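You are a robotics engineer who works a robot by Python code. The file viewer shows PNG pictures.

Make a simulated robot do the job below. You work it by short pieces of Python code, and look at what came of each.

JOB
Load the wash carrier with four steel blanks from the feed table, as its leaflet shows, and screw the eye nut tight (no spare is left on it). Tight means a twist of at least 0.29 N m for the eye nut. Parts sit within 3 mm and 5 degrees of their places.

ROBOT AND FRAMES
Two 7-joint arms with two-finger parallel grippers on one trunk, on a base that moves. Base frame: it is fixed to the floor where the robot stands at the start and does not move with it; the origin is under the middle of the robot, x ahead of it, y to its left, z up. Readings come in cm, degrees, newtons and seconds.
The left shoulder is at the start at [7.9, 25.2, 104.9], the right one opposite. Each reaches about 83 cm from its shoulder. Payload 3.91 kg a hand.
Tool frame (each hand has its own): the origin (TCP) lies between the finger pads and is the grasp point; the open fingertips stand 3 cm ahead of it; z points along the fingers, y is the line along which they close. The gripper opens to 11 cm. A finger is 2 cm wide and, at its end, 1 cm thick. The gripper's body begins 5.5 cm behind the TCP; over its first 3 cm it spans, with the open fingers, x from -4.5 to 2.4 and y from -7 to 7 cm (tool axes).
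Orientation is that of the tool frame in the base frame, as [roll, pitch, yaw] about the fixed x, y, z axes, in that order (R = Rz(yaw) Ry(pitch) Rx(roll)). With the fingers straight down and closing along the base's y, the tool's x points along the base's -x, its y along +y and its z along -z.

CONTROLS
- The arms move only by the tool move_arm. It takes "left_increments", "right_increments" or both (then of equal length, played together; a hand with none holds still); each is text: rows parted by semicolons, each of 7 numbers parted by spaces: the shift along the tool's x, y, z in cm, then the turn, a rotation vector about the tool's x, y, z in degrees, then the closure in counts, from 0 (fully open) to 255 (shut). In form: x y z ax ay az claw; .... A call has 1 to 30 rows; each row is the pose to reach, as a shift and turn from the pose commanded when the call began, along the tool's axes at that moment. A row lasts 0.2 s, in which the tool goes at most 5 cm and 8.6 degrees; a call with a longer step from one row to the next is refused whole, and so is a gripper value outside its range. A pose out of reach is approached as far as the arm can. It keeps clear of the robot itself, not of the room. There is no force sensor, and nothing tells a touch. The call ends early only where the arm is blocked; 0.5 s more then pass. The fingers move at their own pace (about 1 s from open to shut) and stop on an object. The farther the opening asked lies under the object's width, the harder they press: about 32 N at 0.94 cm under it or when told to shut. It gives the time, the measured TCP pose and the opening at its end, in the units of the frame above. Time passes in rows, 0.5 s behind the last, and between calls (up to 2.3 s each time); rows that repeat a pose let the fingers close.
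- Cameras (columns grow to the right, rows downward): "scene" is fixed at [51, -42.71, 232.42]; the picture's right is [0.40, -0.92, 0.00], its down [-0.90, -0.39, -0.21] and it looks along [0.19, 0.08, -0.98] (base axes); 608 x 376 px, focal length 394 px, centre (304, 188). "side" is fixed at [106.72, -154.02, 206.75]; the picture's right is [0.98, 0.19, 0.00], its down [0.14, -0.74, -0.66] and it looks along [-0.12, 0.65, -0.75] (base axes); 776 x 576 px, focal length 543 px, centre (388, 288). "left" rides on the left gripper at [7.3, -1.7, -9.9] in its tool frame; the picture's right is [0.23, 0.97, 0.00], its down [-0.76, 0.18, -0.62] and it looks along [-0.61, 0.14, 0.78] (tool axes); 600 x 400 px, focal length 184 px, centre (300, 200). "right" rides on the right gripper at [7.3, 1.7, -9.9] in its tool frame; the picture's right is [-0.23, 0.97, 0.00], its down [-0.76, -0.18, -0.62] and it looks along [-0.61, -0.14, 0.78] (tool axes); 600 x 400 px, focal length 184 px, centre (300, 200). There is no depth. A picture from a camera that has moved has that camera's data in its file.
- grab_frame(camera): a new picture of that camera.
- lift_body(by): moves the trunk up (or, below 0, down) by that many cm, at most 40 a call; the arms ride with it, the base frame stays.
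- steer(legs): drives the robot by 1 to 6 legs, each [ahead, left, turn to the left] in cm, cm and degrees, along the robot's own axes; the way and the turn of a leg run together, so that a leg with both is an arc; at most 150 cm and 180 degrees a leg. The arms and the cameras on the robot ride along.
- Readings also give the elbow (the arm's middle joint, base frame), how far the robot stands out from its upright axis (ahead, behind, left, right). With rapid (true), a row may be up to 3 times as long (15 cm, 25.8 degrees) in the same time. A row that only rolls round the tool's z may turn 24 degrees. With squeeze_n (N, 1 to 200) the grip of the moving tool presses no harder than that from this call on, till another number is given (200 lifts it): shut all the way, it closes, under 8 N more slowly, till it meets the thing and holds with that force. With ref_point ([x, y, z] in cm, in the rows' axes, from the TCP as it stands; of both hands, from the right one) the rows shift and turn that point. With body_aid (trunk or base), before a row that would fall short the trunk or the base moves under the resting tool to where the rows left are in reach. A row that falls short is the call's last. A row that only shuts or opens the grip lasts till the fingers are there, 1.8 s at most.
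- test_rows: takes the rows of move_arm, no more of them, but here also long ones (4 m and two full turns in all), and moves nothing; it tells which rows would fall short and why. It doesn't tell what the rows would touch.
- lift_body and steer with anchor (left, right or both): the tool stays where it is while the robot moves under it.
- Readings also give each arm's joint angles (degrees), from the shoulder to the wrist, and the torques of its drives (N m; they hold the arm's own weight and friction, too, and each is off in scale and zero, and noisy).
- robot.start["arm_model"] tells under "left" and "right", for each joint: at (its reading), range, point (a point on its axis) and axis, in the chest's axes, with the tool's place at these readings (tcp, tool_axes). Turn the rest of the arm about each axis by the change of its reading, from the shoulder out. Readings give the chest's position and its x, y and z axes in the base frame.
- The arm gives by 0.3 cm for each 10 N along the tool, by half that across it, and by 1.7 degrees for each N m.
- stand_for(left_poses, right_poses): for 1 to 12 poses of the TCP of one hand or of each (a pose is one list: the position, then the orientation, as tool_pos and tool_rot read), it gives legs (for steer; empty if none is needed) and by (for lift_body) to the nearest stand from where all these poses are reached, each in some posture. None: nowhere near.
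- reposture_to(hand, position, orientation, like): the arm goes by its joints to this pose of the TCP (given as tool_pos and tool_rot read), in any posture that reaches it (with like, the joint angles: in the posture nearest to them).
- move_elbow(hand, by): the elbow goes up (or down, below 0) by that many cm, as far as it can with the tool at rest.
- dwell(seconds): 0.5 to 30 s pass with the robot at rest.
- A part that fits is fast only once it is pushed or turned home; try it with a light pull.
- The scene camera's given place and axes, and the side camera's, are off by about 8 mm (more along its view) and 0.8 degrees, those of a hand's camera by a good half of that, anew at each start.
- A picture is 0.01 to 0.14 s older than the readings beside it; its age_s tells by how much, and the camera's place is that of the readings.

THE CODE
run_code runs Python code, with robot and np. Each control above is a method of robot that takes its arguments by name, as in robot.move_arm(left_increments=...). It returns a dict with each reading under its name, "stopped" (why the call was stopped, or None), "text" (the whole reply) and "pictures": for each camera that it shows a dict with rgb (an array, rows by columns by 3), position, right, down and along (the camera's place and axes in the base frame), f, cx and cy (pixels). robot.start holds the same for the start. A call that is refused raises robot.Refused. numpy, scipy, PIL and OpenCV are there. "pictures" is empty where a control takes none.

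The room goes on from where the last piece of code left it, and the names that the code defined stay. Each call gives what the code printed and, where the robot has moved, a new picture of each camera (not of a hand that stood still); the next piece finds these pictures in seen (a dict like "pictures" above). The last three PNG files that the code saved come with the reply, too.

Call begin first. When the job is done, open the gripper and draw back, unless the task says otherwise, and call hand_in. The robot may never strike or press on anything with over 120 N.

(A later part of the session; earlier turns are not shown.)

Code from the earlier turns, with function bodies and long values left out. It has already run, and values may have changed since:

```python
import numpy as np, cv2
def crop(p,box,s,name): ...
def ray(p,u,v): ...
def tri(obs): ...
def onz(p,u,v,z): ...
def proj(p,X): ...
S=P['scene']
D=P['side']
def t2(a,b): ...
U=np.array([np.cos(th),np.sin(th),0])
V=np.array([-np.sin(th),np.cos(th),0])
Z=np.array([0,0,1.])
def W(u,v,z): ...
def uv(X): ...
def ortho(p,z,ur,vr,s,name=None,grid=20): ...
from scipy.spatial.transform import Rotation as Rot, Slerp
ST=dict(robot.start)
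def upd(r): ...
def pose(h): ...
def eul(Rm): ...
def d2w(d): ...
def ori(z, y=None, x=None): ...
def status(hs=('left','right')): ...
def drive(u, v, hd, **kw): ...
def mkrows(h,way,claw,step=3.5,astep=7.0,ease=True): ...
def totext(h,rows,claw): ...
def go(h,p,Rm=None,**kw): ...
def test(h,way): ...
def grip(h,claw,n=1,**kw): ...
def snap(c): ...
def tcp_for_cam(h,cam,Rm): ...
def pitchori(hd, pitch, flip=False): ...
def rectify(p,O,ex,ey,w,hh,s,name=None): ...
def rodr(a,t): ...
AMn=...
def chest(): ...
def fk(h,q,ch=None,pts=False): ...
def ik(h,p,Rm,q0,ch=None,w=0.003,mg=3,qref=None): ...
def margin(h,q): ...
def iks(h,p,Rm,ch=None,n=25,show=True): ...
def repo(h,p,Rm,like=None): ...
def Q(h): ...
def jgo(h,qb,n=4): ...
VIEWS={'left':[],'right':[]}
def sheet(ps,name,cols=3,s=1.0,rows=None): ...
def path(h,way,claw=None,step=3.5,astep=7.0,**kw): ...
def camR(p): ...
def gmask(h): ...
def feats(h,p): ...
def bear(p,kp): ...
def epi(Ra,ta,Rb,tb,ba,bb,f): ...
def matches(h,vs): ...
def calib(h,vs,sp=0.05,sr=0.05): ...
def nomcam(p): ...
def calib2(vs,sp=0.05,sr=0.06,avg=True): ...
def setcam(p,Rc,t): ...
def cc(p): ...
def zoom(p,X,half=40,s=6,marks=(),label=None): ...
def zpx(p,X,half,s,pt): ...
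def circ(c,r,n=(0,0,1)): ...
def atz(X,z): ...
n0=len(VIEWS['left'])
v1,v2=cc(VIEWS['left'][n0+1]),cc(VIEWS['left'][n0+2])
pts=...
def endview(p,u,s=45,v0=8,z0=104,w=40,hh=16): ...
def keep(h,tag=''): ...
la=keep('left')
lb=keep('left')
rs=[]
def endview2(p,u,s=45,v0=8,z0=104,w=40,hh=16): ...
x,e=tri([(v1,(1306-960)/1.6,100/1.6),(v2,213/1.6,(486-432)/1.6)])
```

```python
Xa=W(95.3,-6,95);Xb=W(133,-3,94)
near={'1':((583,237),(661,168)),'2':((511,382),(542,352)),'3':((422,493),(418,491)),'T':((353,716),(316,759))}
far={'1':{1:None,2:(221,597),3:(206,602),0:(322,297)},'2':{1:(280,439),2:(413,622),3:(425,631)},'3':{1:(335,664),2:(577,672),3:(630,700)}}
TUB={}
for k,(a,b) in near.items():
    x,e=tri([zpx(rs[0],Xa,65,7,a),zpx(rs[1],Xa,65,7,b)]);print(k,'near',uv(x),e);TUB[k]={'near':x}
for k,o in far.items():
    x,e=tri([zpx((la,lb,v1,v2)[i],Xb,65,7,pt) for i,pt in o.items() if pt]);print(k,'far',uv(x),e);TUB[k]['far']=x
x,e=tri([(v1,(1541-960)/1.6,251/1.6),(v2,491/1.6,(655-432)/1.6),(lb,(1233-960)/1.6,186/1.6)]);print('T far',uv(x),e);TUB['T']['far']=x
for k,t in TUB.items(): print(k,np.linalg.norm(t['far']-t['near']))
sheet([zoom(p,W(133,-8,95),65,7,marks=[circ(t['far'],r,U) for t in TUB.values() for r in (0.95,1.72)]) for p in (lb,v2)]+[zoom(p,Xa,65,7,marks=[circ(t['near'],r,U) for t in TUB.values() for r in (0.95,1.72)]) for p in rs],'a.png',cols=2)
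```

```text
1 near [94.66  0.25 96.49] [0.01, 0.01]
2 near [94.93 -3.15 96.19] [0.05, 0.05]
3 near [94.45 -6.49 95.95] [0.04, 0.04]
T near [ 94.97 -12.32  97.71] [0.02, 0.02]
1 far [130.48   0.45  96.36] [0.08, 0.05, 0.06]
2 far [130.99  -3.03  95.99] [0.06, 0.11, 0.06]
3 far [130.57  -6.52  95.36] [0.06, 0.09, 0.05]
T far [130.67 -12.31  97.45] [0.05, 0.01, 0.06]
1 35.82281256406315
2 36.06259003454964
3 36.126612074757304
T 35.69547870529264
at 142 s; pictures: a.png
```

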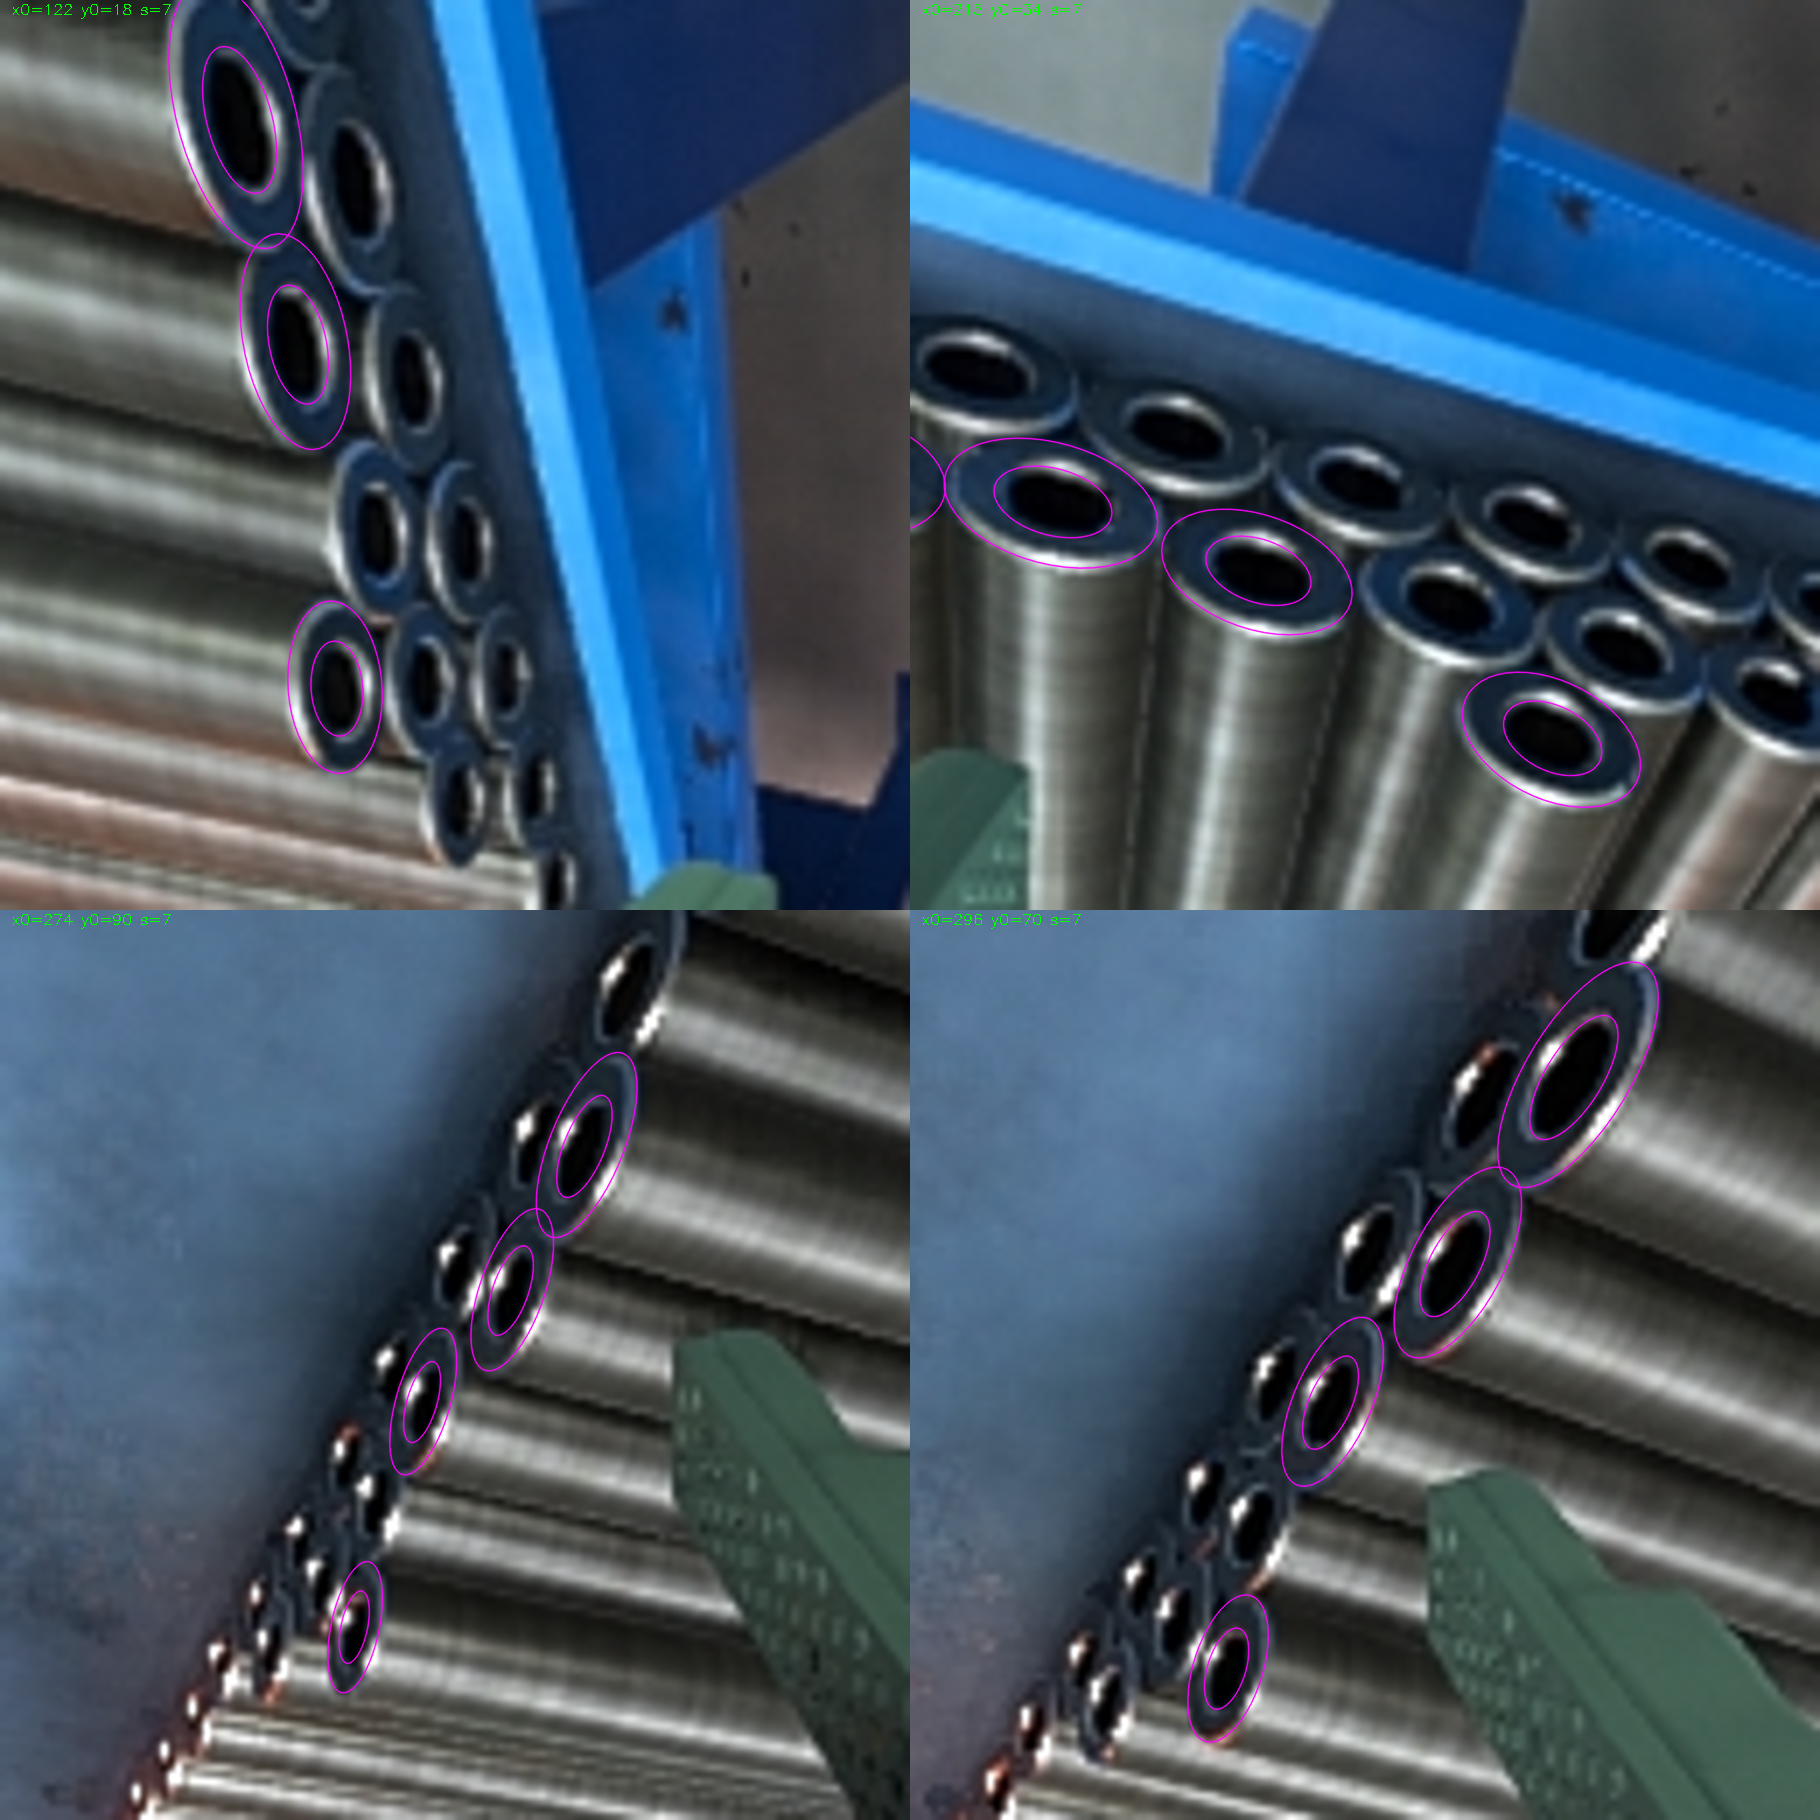

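```python
import time
def chest_at(u,v,hd):
    cp,cR=chest();x,y,h=ST['robot x, y, heading']
    Rz=Rot.from_euler('z',hd-22-h,degrees=True).as_matrix()
    return W(u,v,0)+Rz@(cp-np.array([x,y,0])),Rz@cR
def jac(h,q,ch):
    m=AMn[h];cp,cR=ch;Rm=cR.copy();t=cp.copy();P_=[];A_=[]
    for i in range(7):
        P_.append(Rm@m['pt'][i]+t);A_.append(Rm@m['ax'][i])
        Ri=rodr(m['ax'][i],np.radians(q[i]-m['at'][i]));t=t+Rm@(m['pt'][i]-Ri@m['pt'][i]);Rm=Rm@Ri
    p=Rm@m['tcp']+t;A_=np.array(A_);P_=np.array(P_)
    return p,Rm@m['R'],np.vstack([np.cross(A_,p-P_).T,A_.T*30]),P_
def ikf(h,p,Rm,q,ch,it=12,gain=1.0):
    m=AMn[h];q=np.array(q,float);lo,hi=m['rg'].T
    for k in range(it):
        a,b,J,P_=jac(h,q,ch);e=np.r_[p-a,Rot.from_matrix(Rm@b.T).as_rotvec()*30]
        Ji=J.T@np.linalg.inv(J@J.T+0.5*np.eye(6))
        g=np.exp(-(q-lo)/12)-np.exp(-(hi-q)/12)
        dq=np.degrees(Ji@e)+(np.eye(7)-Ji@J)@g*15*gain*(k<it-3)
        dq*=min(1,20/np.abs(dq).max());q=np.clip(q+dq,lo,hi)
    a,b,J,P_=jac(h,q,ch)
    return q,np.linalg.norm(np.r_[p-a,Rot.from_matrix(Rm@b.T).as_rotvec()*30]),P_
def pivot(v,z,ue=136.6,slide=0,n=7,L=35.9,ins=1.3):
    out=[]
    for t in np.linspace(0,1,n):
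        a=t*np.pi/2;d=np.array([np.cos(a),0,np.sin(a)]);nn=np.array([-np.sin(a),0,np.cos(a)])
        E=np.array([ue-L+slide*t,v,z-1.6]);c=E+1.6*nn+(L-ins)*d
        out.append((W(*c),ori(-d,x=nn)))
    return out
def evalpath(h,way,ch,q0):
    q=q0;ms=[];qs=[];el=[]
    for i,(p,Rm) in enumerate(way):
        q,e,P_=ikf(h,p,Rm,q,ch,it=25 if i==0 else 10)
        if e>0.5: return -e,qs,el
        ms.append(margin(h,q));qs.append(q);el.append(uv(P_[3]))
    return min(ms),qs,el
t0=time.time();res=[]
seeds=[np.array(s,float) for s in ([60,50,-60,90,70,-70,70],[60,50,-60,90,-110,70,-110],[60,50,-60,90,150,-70,-70],[60,50,-60,90,-30,70,110])]
for (u,v,hd) in [(115,38,270),(125,38,270),(135,38,270),(125,38,240),(135,38,240),(145,38,240),(140,36,210),(150,36,210),(150,34,180),(160,34,180)]:
    ch=chest_at(u,v,hd)
    for sl in (0,18):
        way=[(W(143,-12.3,97.5),ori((-1,0,0),x=(0,0,1)))]+pivot(-12.3,97.5,slide=sl);way.append((way[-1][0]+5*Z,way[-1][1]))
        for s in seeds:
            m,qs,el=evalpath('left',way,ch,s);res.append((m,u,v,hd,sl,qs,el))
res.sort(key=lambda r:-r[0])
for r in res[:14]: print(round(r[0],1),r[1:5],r[5][0].round(0) if r[5] else None,r[5][-1].round(0) if r[5] else None,r[6][0] if r[6] else None)
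print(time.time()-t0)
```

```text
7.5 (115, 38, 270, 18) [  52.   42.  -42.   57.  -33.   87. -102.] [ 140.   -1. -103.   45.  -54.  108.  -43.] [161.14  17.54 105.36]
7.2 (115, 38, 270, 18) [ 50.  41. -37.  57. 143. -88.  80.] [ 140.   -1. -102.   45.  125. -108.  138.] [160.56  17.71 104.57]
7.1 (115, 38, 270, 18) [ 48.  38. -29.  57. 137. -91.  83.] [ 139.   -1. -102.   45.  125. -108.  138.] [159.55  17.9  103.39]
6.8 (135, 38, 240, 18) [   2.   66.  -16.  102.   -9.   45. -119.] [ 139.    8. -104.   48.  -57.  108.  -19.] [181.69   8.29 109.38]
-0.6 (160, 34, 180, 0) [-16.  98. -73. 127.  87. 101. 150.] [ -7.  99. -66. 127.  96.  88. 151.] [156.05 -24.57 125.2 ]
-0.7 (125, 38, 240, 0) [ -10.   86.  -22.   96.   19.   62. -142.] [ -1. 142.   6. 118.   7.  31. -75.] [173.82   5.92 119.45]
-0.8 (150, 36, 210, 18) [  3.  96. -60. 121.  72.  61. 165.] [ 11. 142.   7. 116. 146. -42. 169.] [175.88 -16.71 124.72]
-1.0 (150, 34, 180, 0) [-23.  92. -83. 121.  76. 115. 148.] [-13.  97. -79. 126.  84. 104. 150.] [148.42 -24.6  122.36]
-1.0 (150, 34, 180, 0) [  21.   93. -125.  121. -105. -113.  -32.] [  26.   98. -115.  126.  -98.  -98.  -29.] [149.33 -24.59 122.82]
-1.1 (150, 34, 180, 0) [  21.   93. -125.  121.   75.  113.  148.] [  26.   98. -115.  126.   82.   98.  151.] [149.33 -24.59 122.83]
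-1.1 (140, 36, 210, 0) None None None
-1.1 (140, 36, 210, 18) None None None
-1.3 (150, 36, 210, 0) [  3.  96. -60. 121.  72.  61. 165.] [  3. 143.   3. 123. 149. -13. 163.] [175.88 -16.71 124.72]
-1.4 (145, 38, 240, 0) [ 13.  44. -14. 103. 133. -41.  90.] [ 55.  57. -53. 113. 100. -23. 145.] [183.89   9.35  99.72]
4.173832654953003
at 142 s; pictures: none, as the robot has not moved
```

```python
res=[]
seeds=[np.array(s,float) for s in ([50,42,-40,60,-33,87,-102],[50,41,-37,57,143,-88,80])]
for hd in (240,255,270,285):
  for u in (108,116,124,132,140):
    for v in (36,42):
      ch=chest_at(u,v,hd)
      for sl in (14,22):
        way=[(W(141,-12.3,97.5),ori((-1,0,0),x=(0,0,1)))]+pivot(-12.3,97.5,slide=sl);way.append((way[-1][0]+3*Z,way[-1][1]))
        for s in seeds:
            m,qs,el=evalpath('left',way,ch,s);res.append((m,u,v,hd,sl,qs,el))
res.sort(key=lambda r:-r[0])
for r in res[:16]: print(round(r[0],1),r[1:5],r[5][0].round(0) if r[5] else None,r[5][-1].round(0) if r[5] else None,r[6][0] if r[6] else None)
for q,e in zip(res[0][5],res[0][6]): print(q.round(0),e)
```

```text
11.9 (116, 36, 270, 22) [ 42.  38. -26.  68. 135. -85.  86.] [ 140.    9. -101.   63.  125. -103.  144.] [160.76  18.26 101.74]
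11.9 (108, 36, 270, 14) [ 46.  42. -26.  55. 138. -96.  81.] [ 140.    9. -101.   63.  125. -103.  144.] [154.43  17.34 104.06]
11.9 (116, 36, 270, 22) [  48.   45.  -42.   68.  -32.   79. -101.] [ 140.    9. -101.   63.  -55.  103.  -36.] [163.21  17.54 104.75]
11.9 (108, 36, 270, 14) [  52.   48.  -44.   55.  -29.   92. -105.] [ 140.    9. -101.   63.  -55.  103.  -36.] [156.37  16.93 106.74]
11.6 (108, 36, 270, 22) [  52.   48.  -44.   55.  -29.   92. -105.] [ 142.   21. -103.   71.  -56.  103.  -40.] [156.37  16.93 106.74]
11.3 (108, 36, 270, 22) [ 46.  42. -26.  55. 138. -96.  81.] [ 142.   21. -103.   71.  124. -103.  140.] [154.43  17.34 104.06]
10.9 (124, 36, 255, 22) [  23.   59.  -29.   91.  -24.   60. -106.] [ 141.   17. -100.   71.  -56.  103.  -21.] [173.    14.27 106.34]
10.8 (108, 42, 240, 22) [ -5.  50.  30.  65. 141. -98.  81.] [ -10.  129.   44.   90.  127. -103.  147.] [153.49  17.16 104.02]
10.6 (132, 36, 255, 22) [  30.   52.  -35.   95.  -31.   50. -100.] [ 139.    2. -101.   53.  -55.  104.  -23.] [177.61  12.31 103.59]
10.5 (108, 36, 255, 14) [ 12.  51.   6.  72. 141. -93.  83.] [ 146.   29. -107.   82.  127. -102.  156.] [156.13  17.8  103.14]
10.5 (116, 36, 255, 14) [  19.   65.  -26.   84.  -17.   71. -111.] [ 141.   17. -100.   71.  -56.  104.  -21.] [167.23  15.39 109.08]
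10.5 (140, 36, 240, 22) [  10.   58.  -22.  107.  -22.   35. -110.] [ 139.    9. -103.   56.  -56.  105.  -13.] [183.66   5.96 105.23]
10.2 (124, 36, 255, 14) [  23.   59.  -29.   91.  -24.   60. -106.] [ 138.    2. -100.   53.  -56.  105.  -23.] [173.    14.27 106.34]
10.1 (124, 36, 270, 22) [ 47.  40. -44.  76. -36.  69. -97.] [ 139.   -5. -100.   47.  -54.  105.  -36.] [168.9   16.74 103.01]
10.0 (116, 36, 270, 14) [  48.   45.  -42.   68.  -32.   79. -101.] [ 139.   -5. -100.   47.  -55.  105.  -36.] [163.21  17.54 104.75]
10.0 (124, 36, 270, 22) [ 41.  34. -31.  76. 132. -74.  89.] [ 138.   -5. -100.   47.  125. -105.  144.] [166.49  17.75 100.28]
[ 42.  38. -26.  68. 135. -85.  86.] [160.76  18.26 101.74]
[ 40.  34. -27.  74. 131. -78.  89.] [158.74  18.12 100.21]
[ 49.  45. -30.  89. 124. -75. 109.] [163.82  17.   105.96]
[ 67.  50. -37.  95. 117. -79. 126.] [165.35  13.76 112.42]
[ 87.  46. -47.  94. 112. -88. 140.] [163.7    9.51 119.3 ]
[106.  38. -62.  89. 111. -96. 148.] [159.74   6.17 127.25]
[ 123.   27.  -79.   80.  114. -100.  150.] [153.59   4.92 135.38]
[ 134.   12.  -95.   68.  119. -103.  148.] [144.96   5.47 141.29]
[ 140.    9. -101.   63.  125. -103.  144.] [143.53   7.06 143.87]
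at 142 s; pictures: none, as the robot has not moved
```

```python
def onv(p,px,py,v):
    o,d=ray(p,px,py);return uv(o+d*(v-o@V)/(d@V))
for n,px,py,v in [('knee front',545,257,84.5-12),('toe',526,314,84.5-12),('torso low front',587,168,84.5-17),('torso top front',596,42,84.5-17)]:
    x=onv(D,px,py,v);print(n,x,'ahead',round(134.8-x[0],1))
ch=chest_at(112,37,270)
for hd in (180,):
  for k in 'T13':
    nr=uv(TUB[k]['near'])
    way=[(W(nr[0]-3,nr[1],nr[2]+12),pitchori(hd,90)),(W(nr[0]-3,nr[1],nr[2]+2.5),pitchori(hd,90)),(W(nr[0]+6,nr[1],nr[2]+2.5),pitchori(hd,90))]
    m,qs,el=evalpath('right',way,ch,Q('right')+np.array([0,0,0,0,0,0,100]));print(k,m,[q.round(0) for q in qs],el)
go('right',W(84,2,114),pitchori(240,85))
go('left',W(146,6,116),pitchori(270,80))
status()
```

```text
knee front [124.04  72.5   39.61] ahead 10.8
toe [123.38  72.5   -0.19] ahead 11.4
torso low front [129.78  67.5   91.42] ahead 5.0
torso top front [120.67  67.5  133.39] ahead 14.1
T 26.31051502196408 [array([114.,  39., -98.,  95., -81.,  89., -35.]), array([ 106.,   38., -102.,   95.,  -88.,   79.,  -34.]), array([ 105.,   25., -102.,   90.,  -88.,   79.,  -26.])] [array([ 68.33,   7.53, 128.97]), array([ 68.53,   6.96, 124.83]), array([ 75.12,   3.62, 124.77])]
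1 19.44892513683358 [array([113.,  50., -96., 125., -83.,  88., -16.]), array([ 104.,   50., -103.,  124.,  -96.,   80.,  -15.]), array([ 103.,   34., -102.,  119.,  -95.,   80.,   -4.])] [array([ 63.04,  11.81, 128.08]), array([ 63.37,  11.11, 123.9 ]), array([ 70.81,   5.58, 123.81])]
3 27.242897838875507 [array([112.,  45., -97., 110., -84.,  88., -26.]), array([ 103.,   44., -102.,  109.,  -93.,   79.,  -25.]), array([ 103.,   31., -102.,  104.,  -93.,   79.,  -16.])] [array([ 65.2 ,   9.73, 127.83]), array([ 65.57,   9.13, 123.72]), array([ 72.37,   4.78, 123.57])]
t 146.3 robot uv [113.07  49.52] head_uv -89.9 trunk [-49.2, 2.3] out [52.1, 28.0, 61.0, 56.7] chest [113.09  49.35 124.49]
left p [145.79   6.03 115.95] x [-0.003  0.984 -0.175] y [1.    0.004 0.003] z [ 0.004 -0.175 -0.984] open 10.98 
   q [104.8, 63.4, -73.3, 113.3, 90.5, -100.4, 49.6] tq [14.66, -0.98, 7.85, -1.23, 0.12, 0.01, -0.01] elbow [166.56  30.28 125.77]
right p [ 83.89   1.97 114.04] x [ 0.499  0.862 -0.091] y [ 0.865 -0.501  0.003] z [-0.042 -0.08  -0.996] open 11.0 
   q [109.9, 52.2, -84.4, 102.1, -88.3, 99.2, -100.1] tq [21.23, -1.68, 8.48, -1.98, -0.09, -0.03, -0.04] elbow [ 63.38  24.85 127.09]
at 146 s; pictures: scene, right, left, side
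```

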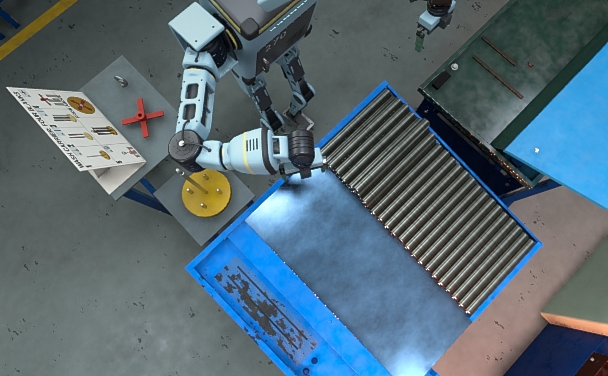

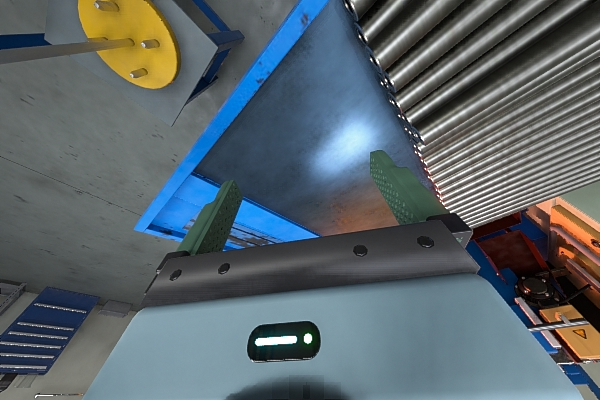

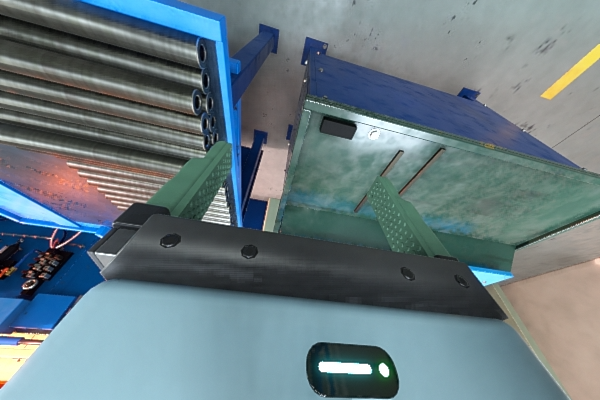

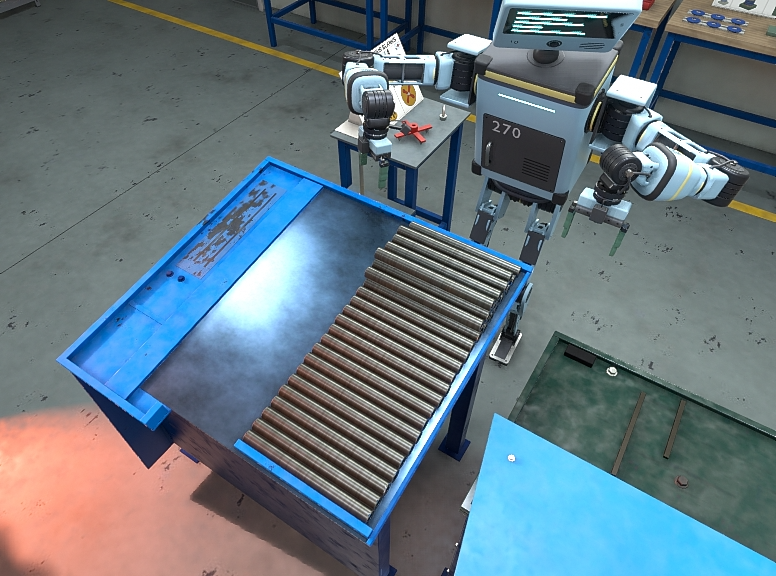

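```python
drive(112,36,270)
RG=ori((-1,0,0),x=(0,0,1))
status()
test('left',[(W(143,-12.3,108),RG),(W(141,-12.3,97.5),RG)]+pivot(-12.3,97.5,slide=18))
test('right',[(W(91.5,-12.3,112),pitchori(180,90)),(W(91.5,-12.3,100.2),pitchori(180,90)),(W(100,-12.3,100.2),pitchori(180,90))])
```

```text
t 148.2 robot uv [111.87  35.91] head_uv -90.3 trunk [-49.2, 2.2] out [52.0, 28.0, 61.0, 56.7] chest [111.94  36.08 124.28]
left p [144.66  -7.38 116.01] x [-0.002  0.985 -0.174] y [1.    0.002 0.002] z [ 0.002 -0.174 -0.985] open 10.98 
   q [104.8, 63.3, -73.3, 113.0, 90.5, -100.4, 49.3] tq [14.42, -0.94, 7.92, -1.07, -0.01, 0.14, 0.0] elbow [165.44  16.49 125.37]
right p [ 82.85 -11.36 113.99] x [ 0.499  0.861 -0.092] y [ 0.865 -0.501  0.003] z [-0.043 -0.082 -0.996] open 11.0 
   q [109.9, 52.2, -84.4, 102.1, -88.3, 99.2, -100.1] tq [21.42, -1.13, 8.28, -2.14, -0.03, -0.06, -0.07] elbow [ 62.05  11.47 127.06]
every row is in reach
every row is in reach
at 148 s; pictures: scene, right, left, side
```

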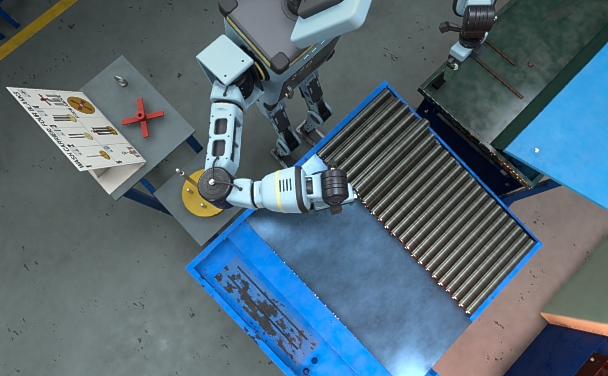

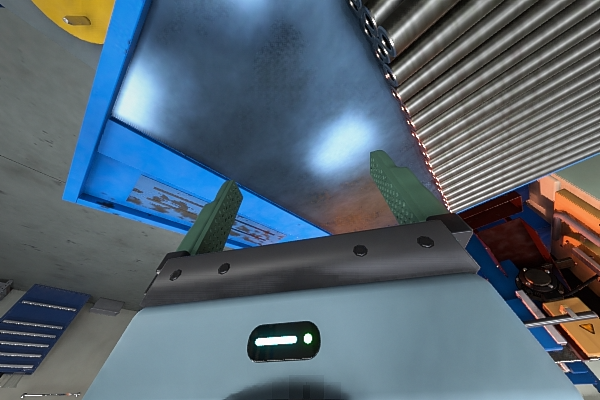

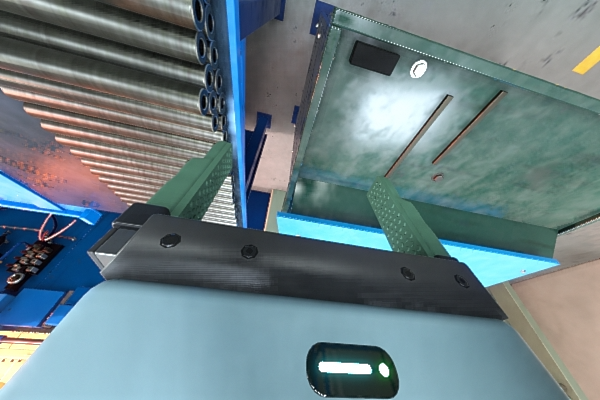

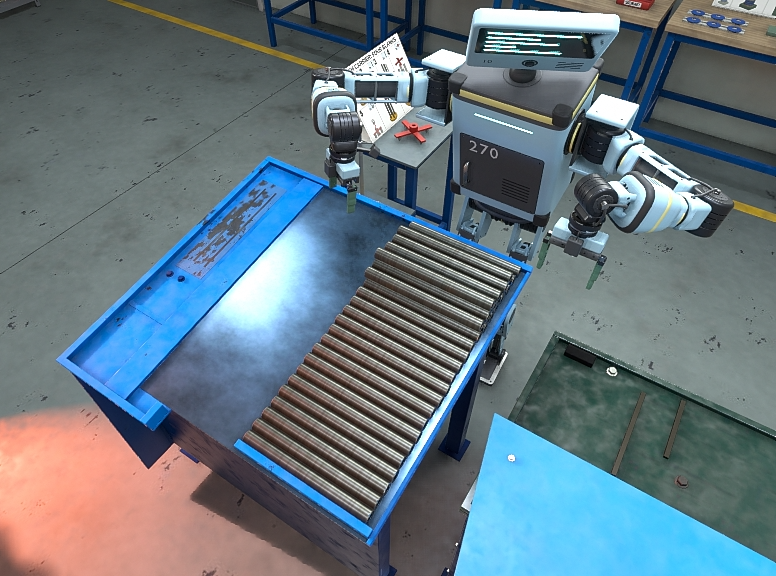

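```python
go('left',W(143,-12.3,106),RG)
RP=pitchori(180,90)
go('right',W(91.5,-12.3,112),RP,claw=255)
go('right',W(92,-12.3,100.1),RP,step=2)
status()
a=keep('left');b=keep('right')
sheet([zoom(a,TUB['T']['far'],60,7,marks=[circ(TUB['T']['far'],1.72,U)]),zoom(b,TUB['T']['near'],60,7,marks=[circ(TUB['T']['near'],1.72,U),pose('right')[0]+3*pose('right')[1][:,2]])],'a.png',cols=2)
```

```text
t 156.1 robot uv [111.87  35.89] head_uv -90.3 trunk [-49.2, 2.2] out [55.6, 28.0, 59.1, 50.9] chest [111.92  35.75 124.27]
left p [143.14 -12.42 106.1 ] x [-0.001  0.002  1.   ] y [ 0.     1.    -0.002] z [-1.    -0.    -0.001] open 10.98 
   q [58.3, 56.4, -50.7, 71.5, 159.3, -81.8, 82.8] tq [15.97, 8.3, 7.79, 2.65, 1.06, -0.2, -0.1] elbow [163.62  17.89 110.81]
right p [ 92.04 -12.45 100.12] x [1.    0.007 0.003] y [ 0.007 -1.     0.002] z [ 0.004 -0.002 -1.   ] open 0.0 
   q [97.0, 39.8, -90.2, 97.2, -94.8, 86.5, -32.8] tq [23.7, 0.27, 8.69, 0.02, 0.03, -0.13, -0.03] elbow [ 67.7    6.47 121.17]
at 156 s; pictures: scene, right, left, side, a.png
```

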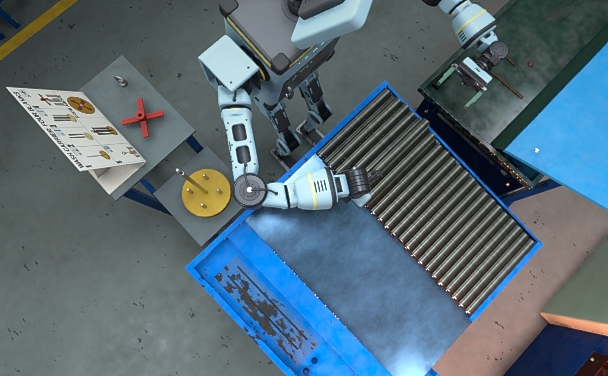

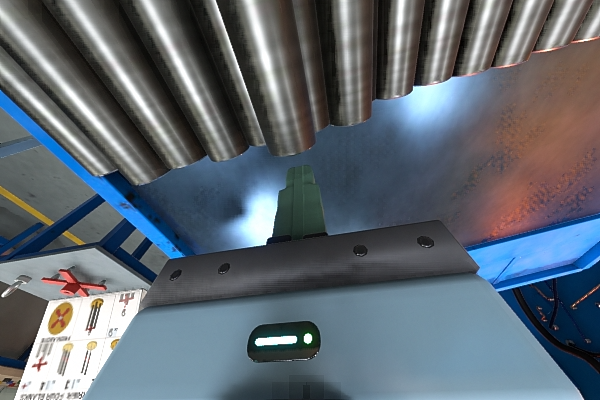

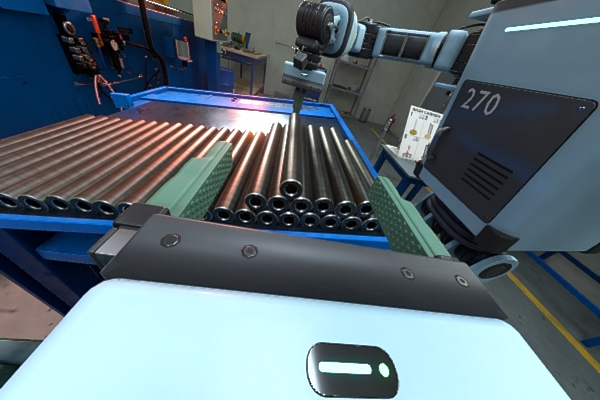

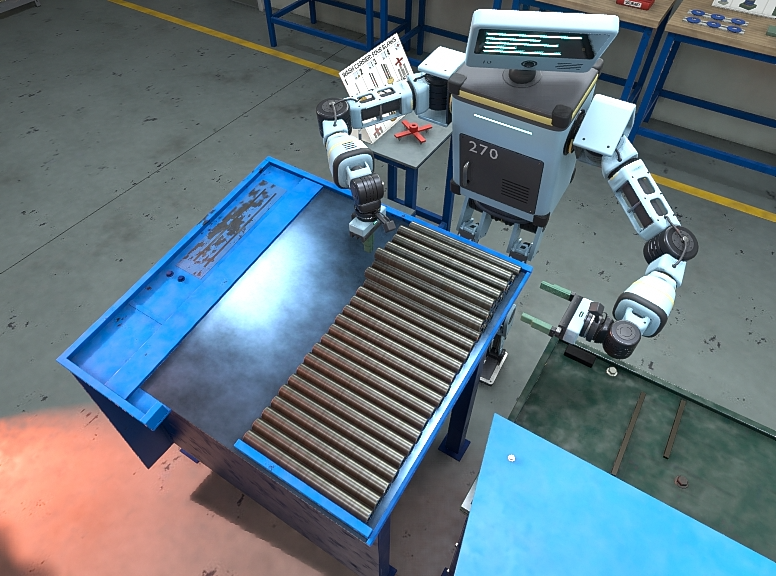

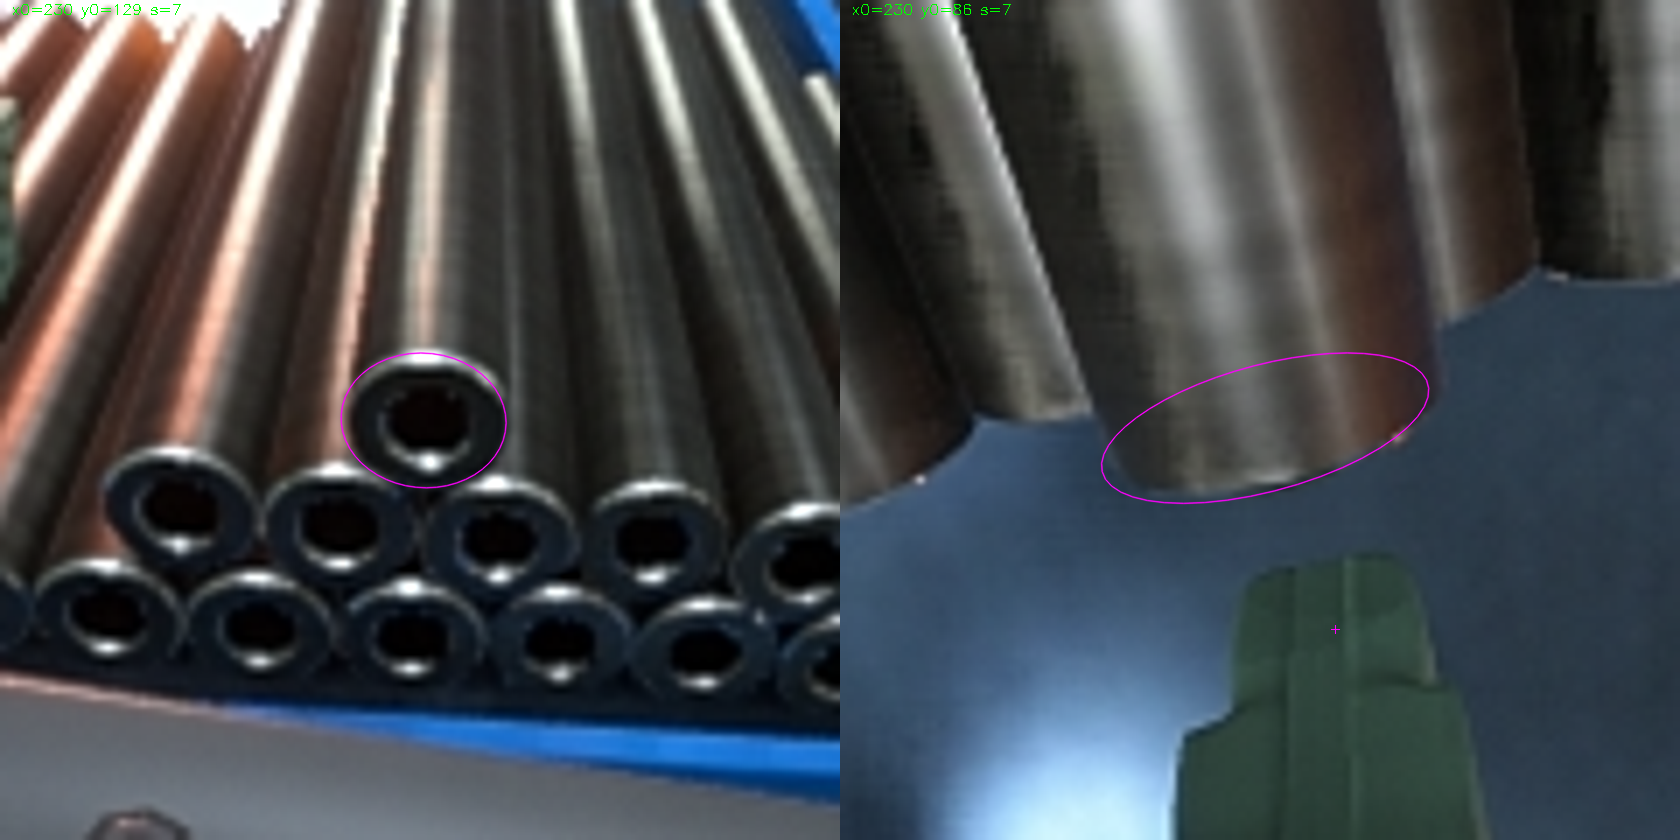

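```python
go('right',W(94.7,-12.25,100.1),RP,step=0.4)
status(('right',))
a=keep('left');b=keep('right')
sheet([zoom(a,TUB['T']['far'],60,7,marks=[circ(TUB['T']['far'],1.72,U)]),zoom(b,TUB['T']['near'],60,7,marks=[circ(TUB['T']['near'],1.72,U),pose('right')[0]+3*pose('right')[1][:,2]])],'a.png',cols=2)
```

```text
t 157.8 robot uv [111.87  35.89] head_uv -90.3 trunk [-49.2, 2.2] out [55.6, 28.0, 59.0, 49.2] chest [111.92  35.8  124.34]
right p [ 94.61 -11.97 100.11] x [ 1.    -0.003  0.002] y [-0.003 -1.     0.002] z [ 0.002 -0.002 -1.   ] open 0.0 
   q [97.7, 36.5, -91.4, 97.1, -94.4, 86.1, -29.1] tq [24.56, -1.09, 9.36, 0.47, 0.22, -0.76, -0.01] elbow [ 69.08   5.82 121.18]
at 158 s; pictures: scene, right, left, side, a.png
```

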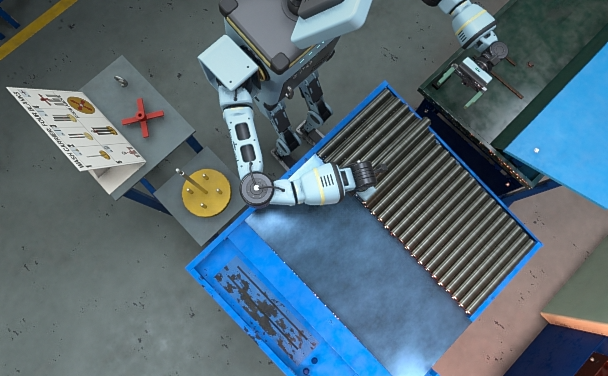

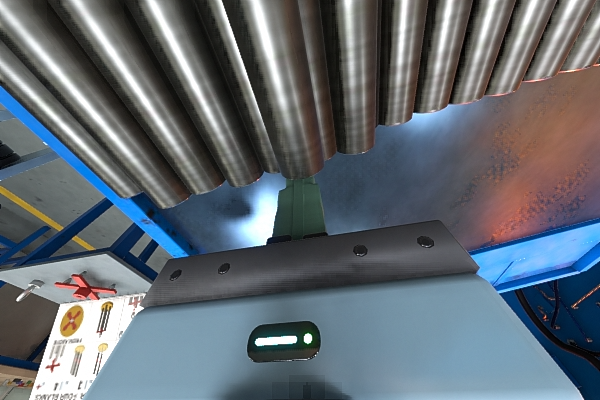

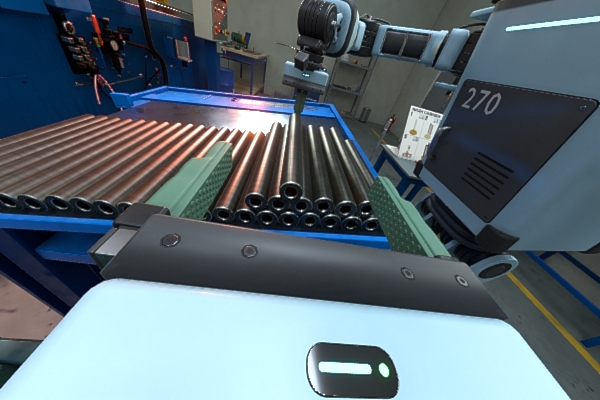

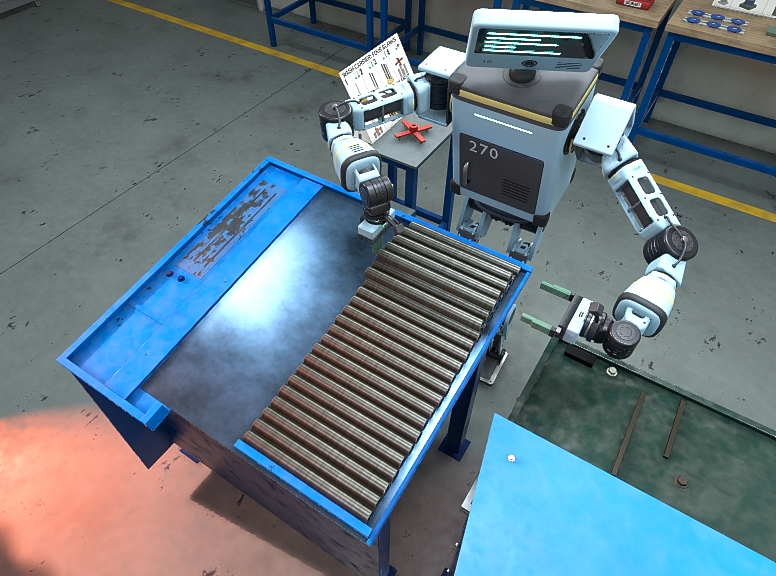

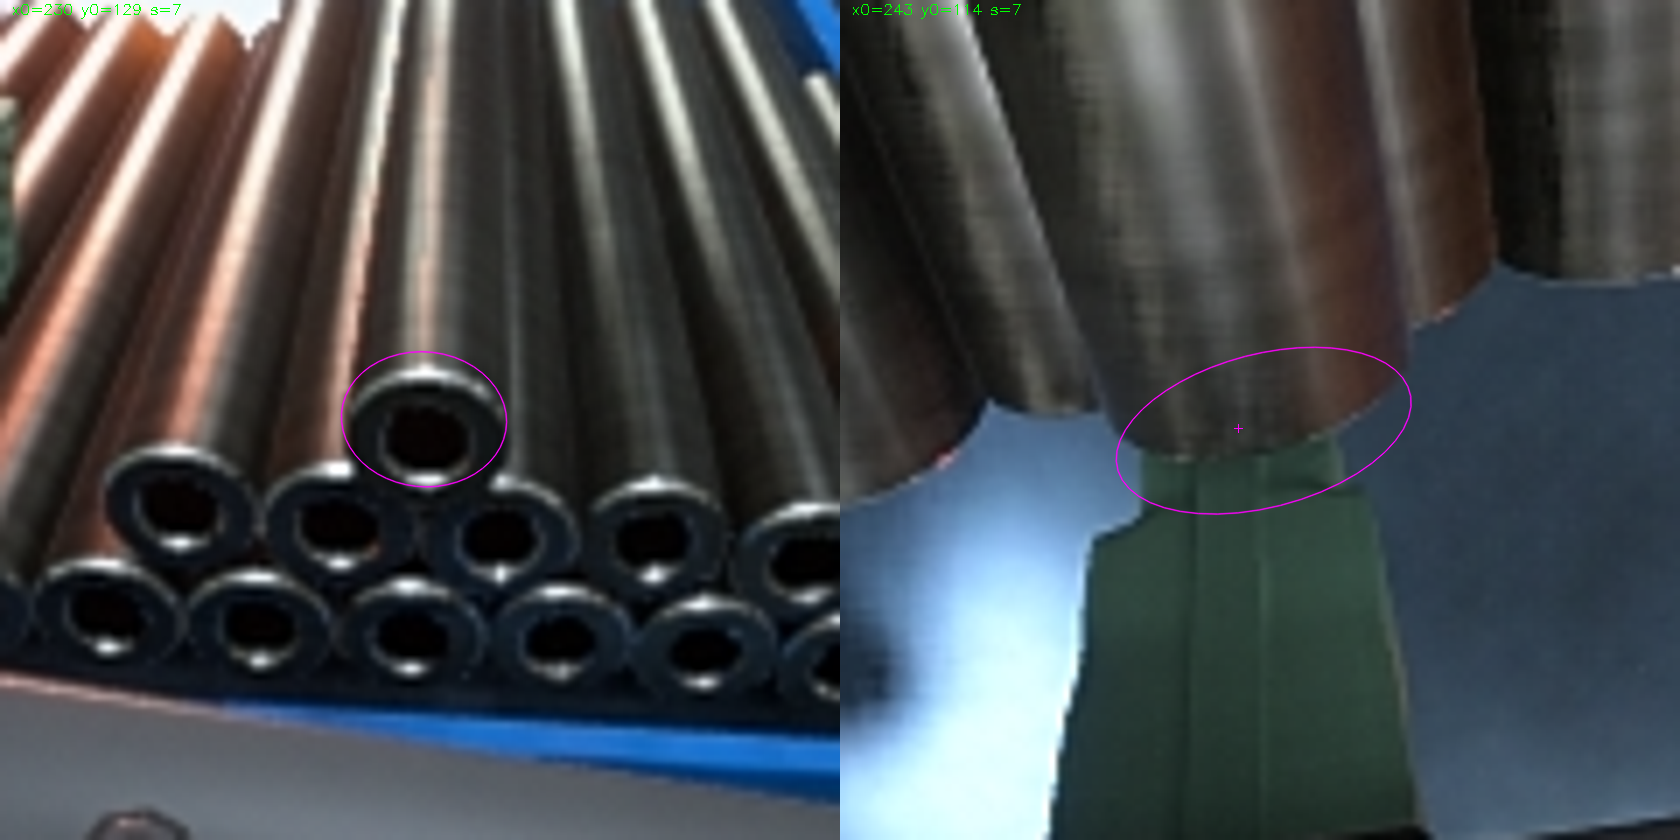

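```python
go('right',W(100.2,-12.2,100.1),RP,step=0.5)
print(uv(pose('right')[0]))
path('right',[(W(98.5,-12.2,101),RP),(W(90,-10,112),RP),(W(80,0,114),pitchori(250,80))])
a=keep('left')
go('left',W(142.5,-12.3,97.5),RG,claw=110,step=2)
b=keep('left');status()
F=TUB['T']['far']+6.25*U
sheet([zoom(p,F,60,7,marks=[circ(F,1.72,U),circ(F,.95,U)]) for p in (a,b)],'a.png',cols=2)
```

```text
[100.12 -12.23 100.13]
t 165.8 robot uv [111.87  35.89] head_uv -90.3 trunk [-49.2, 2.2] out [54.1, 28.0, 56.0, 62.2] chest [111.98  36.   124.31]
left p [142.4  -12.44  97.38] x [ 0.002 -0.     1.   ] y [0.002 1.    0.   ] z [-1.     0.002  0.002] open 6.23 
   q [48.1, 44.4, -36.9, 58.9, 145.3, -89.8, 78.8] tq [15.72, 9.05, 5.72, 4.08, 1.12, -0.11, 0.04] elbow [159.    17.48 104.88]
right p [ 79.98  -0.38 114.19] x [ 0.332  0.927 -0.177] y [ 0.941 -0.338 -0.005] z [-0.065 -0.165 -0.984] open 0.0 
   q [110.6, 69.8, -81.0, 129.2, -87.3, 99.4, -101.3] tq [14.9, -1.78, 7.26, -2.72, -0.12, -0.09, -0.05] elbow [ 56.64  19.98 126.5 ]
at 166 s; pictures: scene, right, left, side, a.png
```

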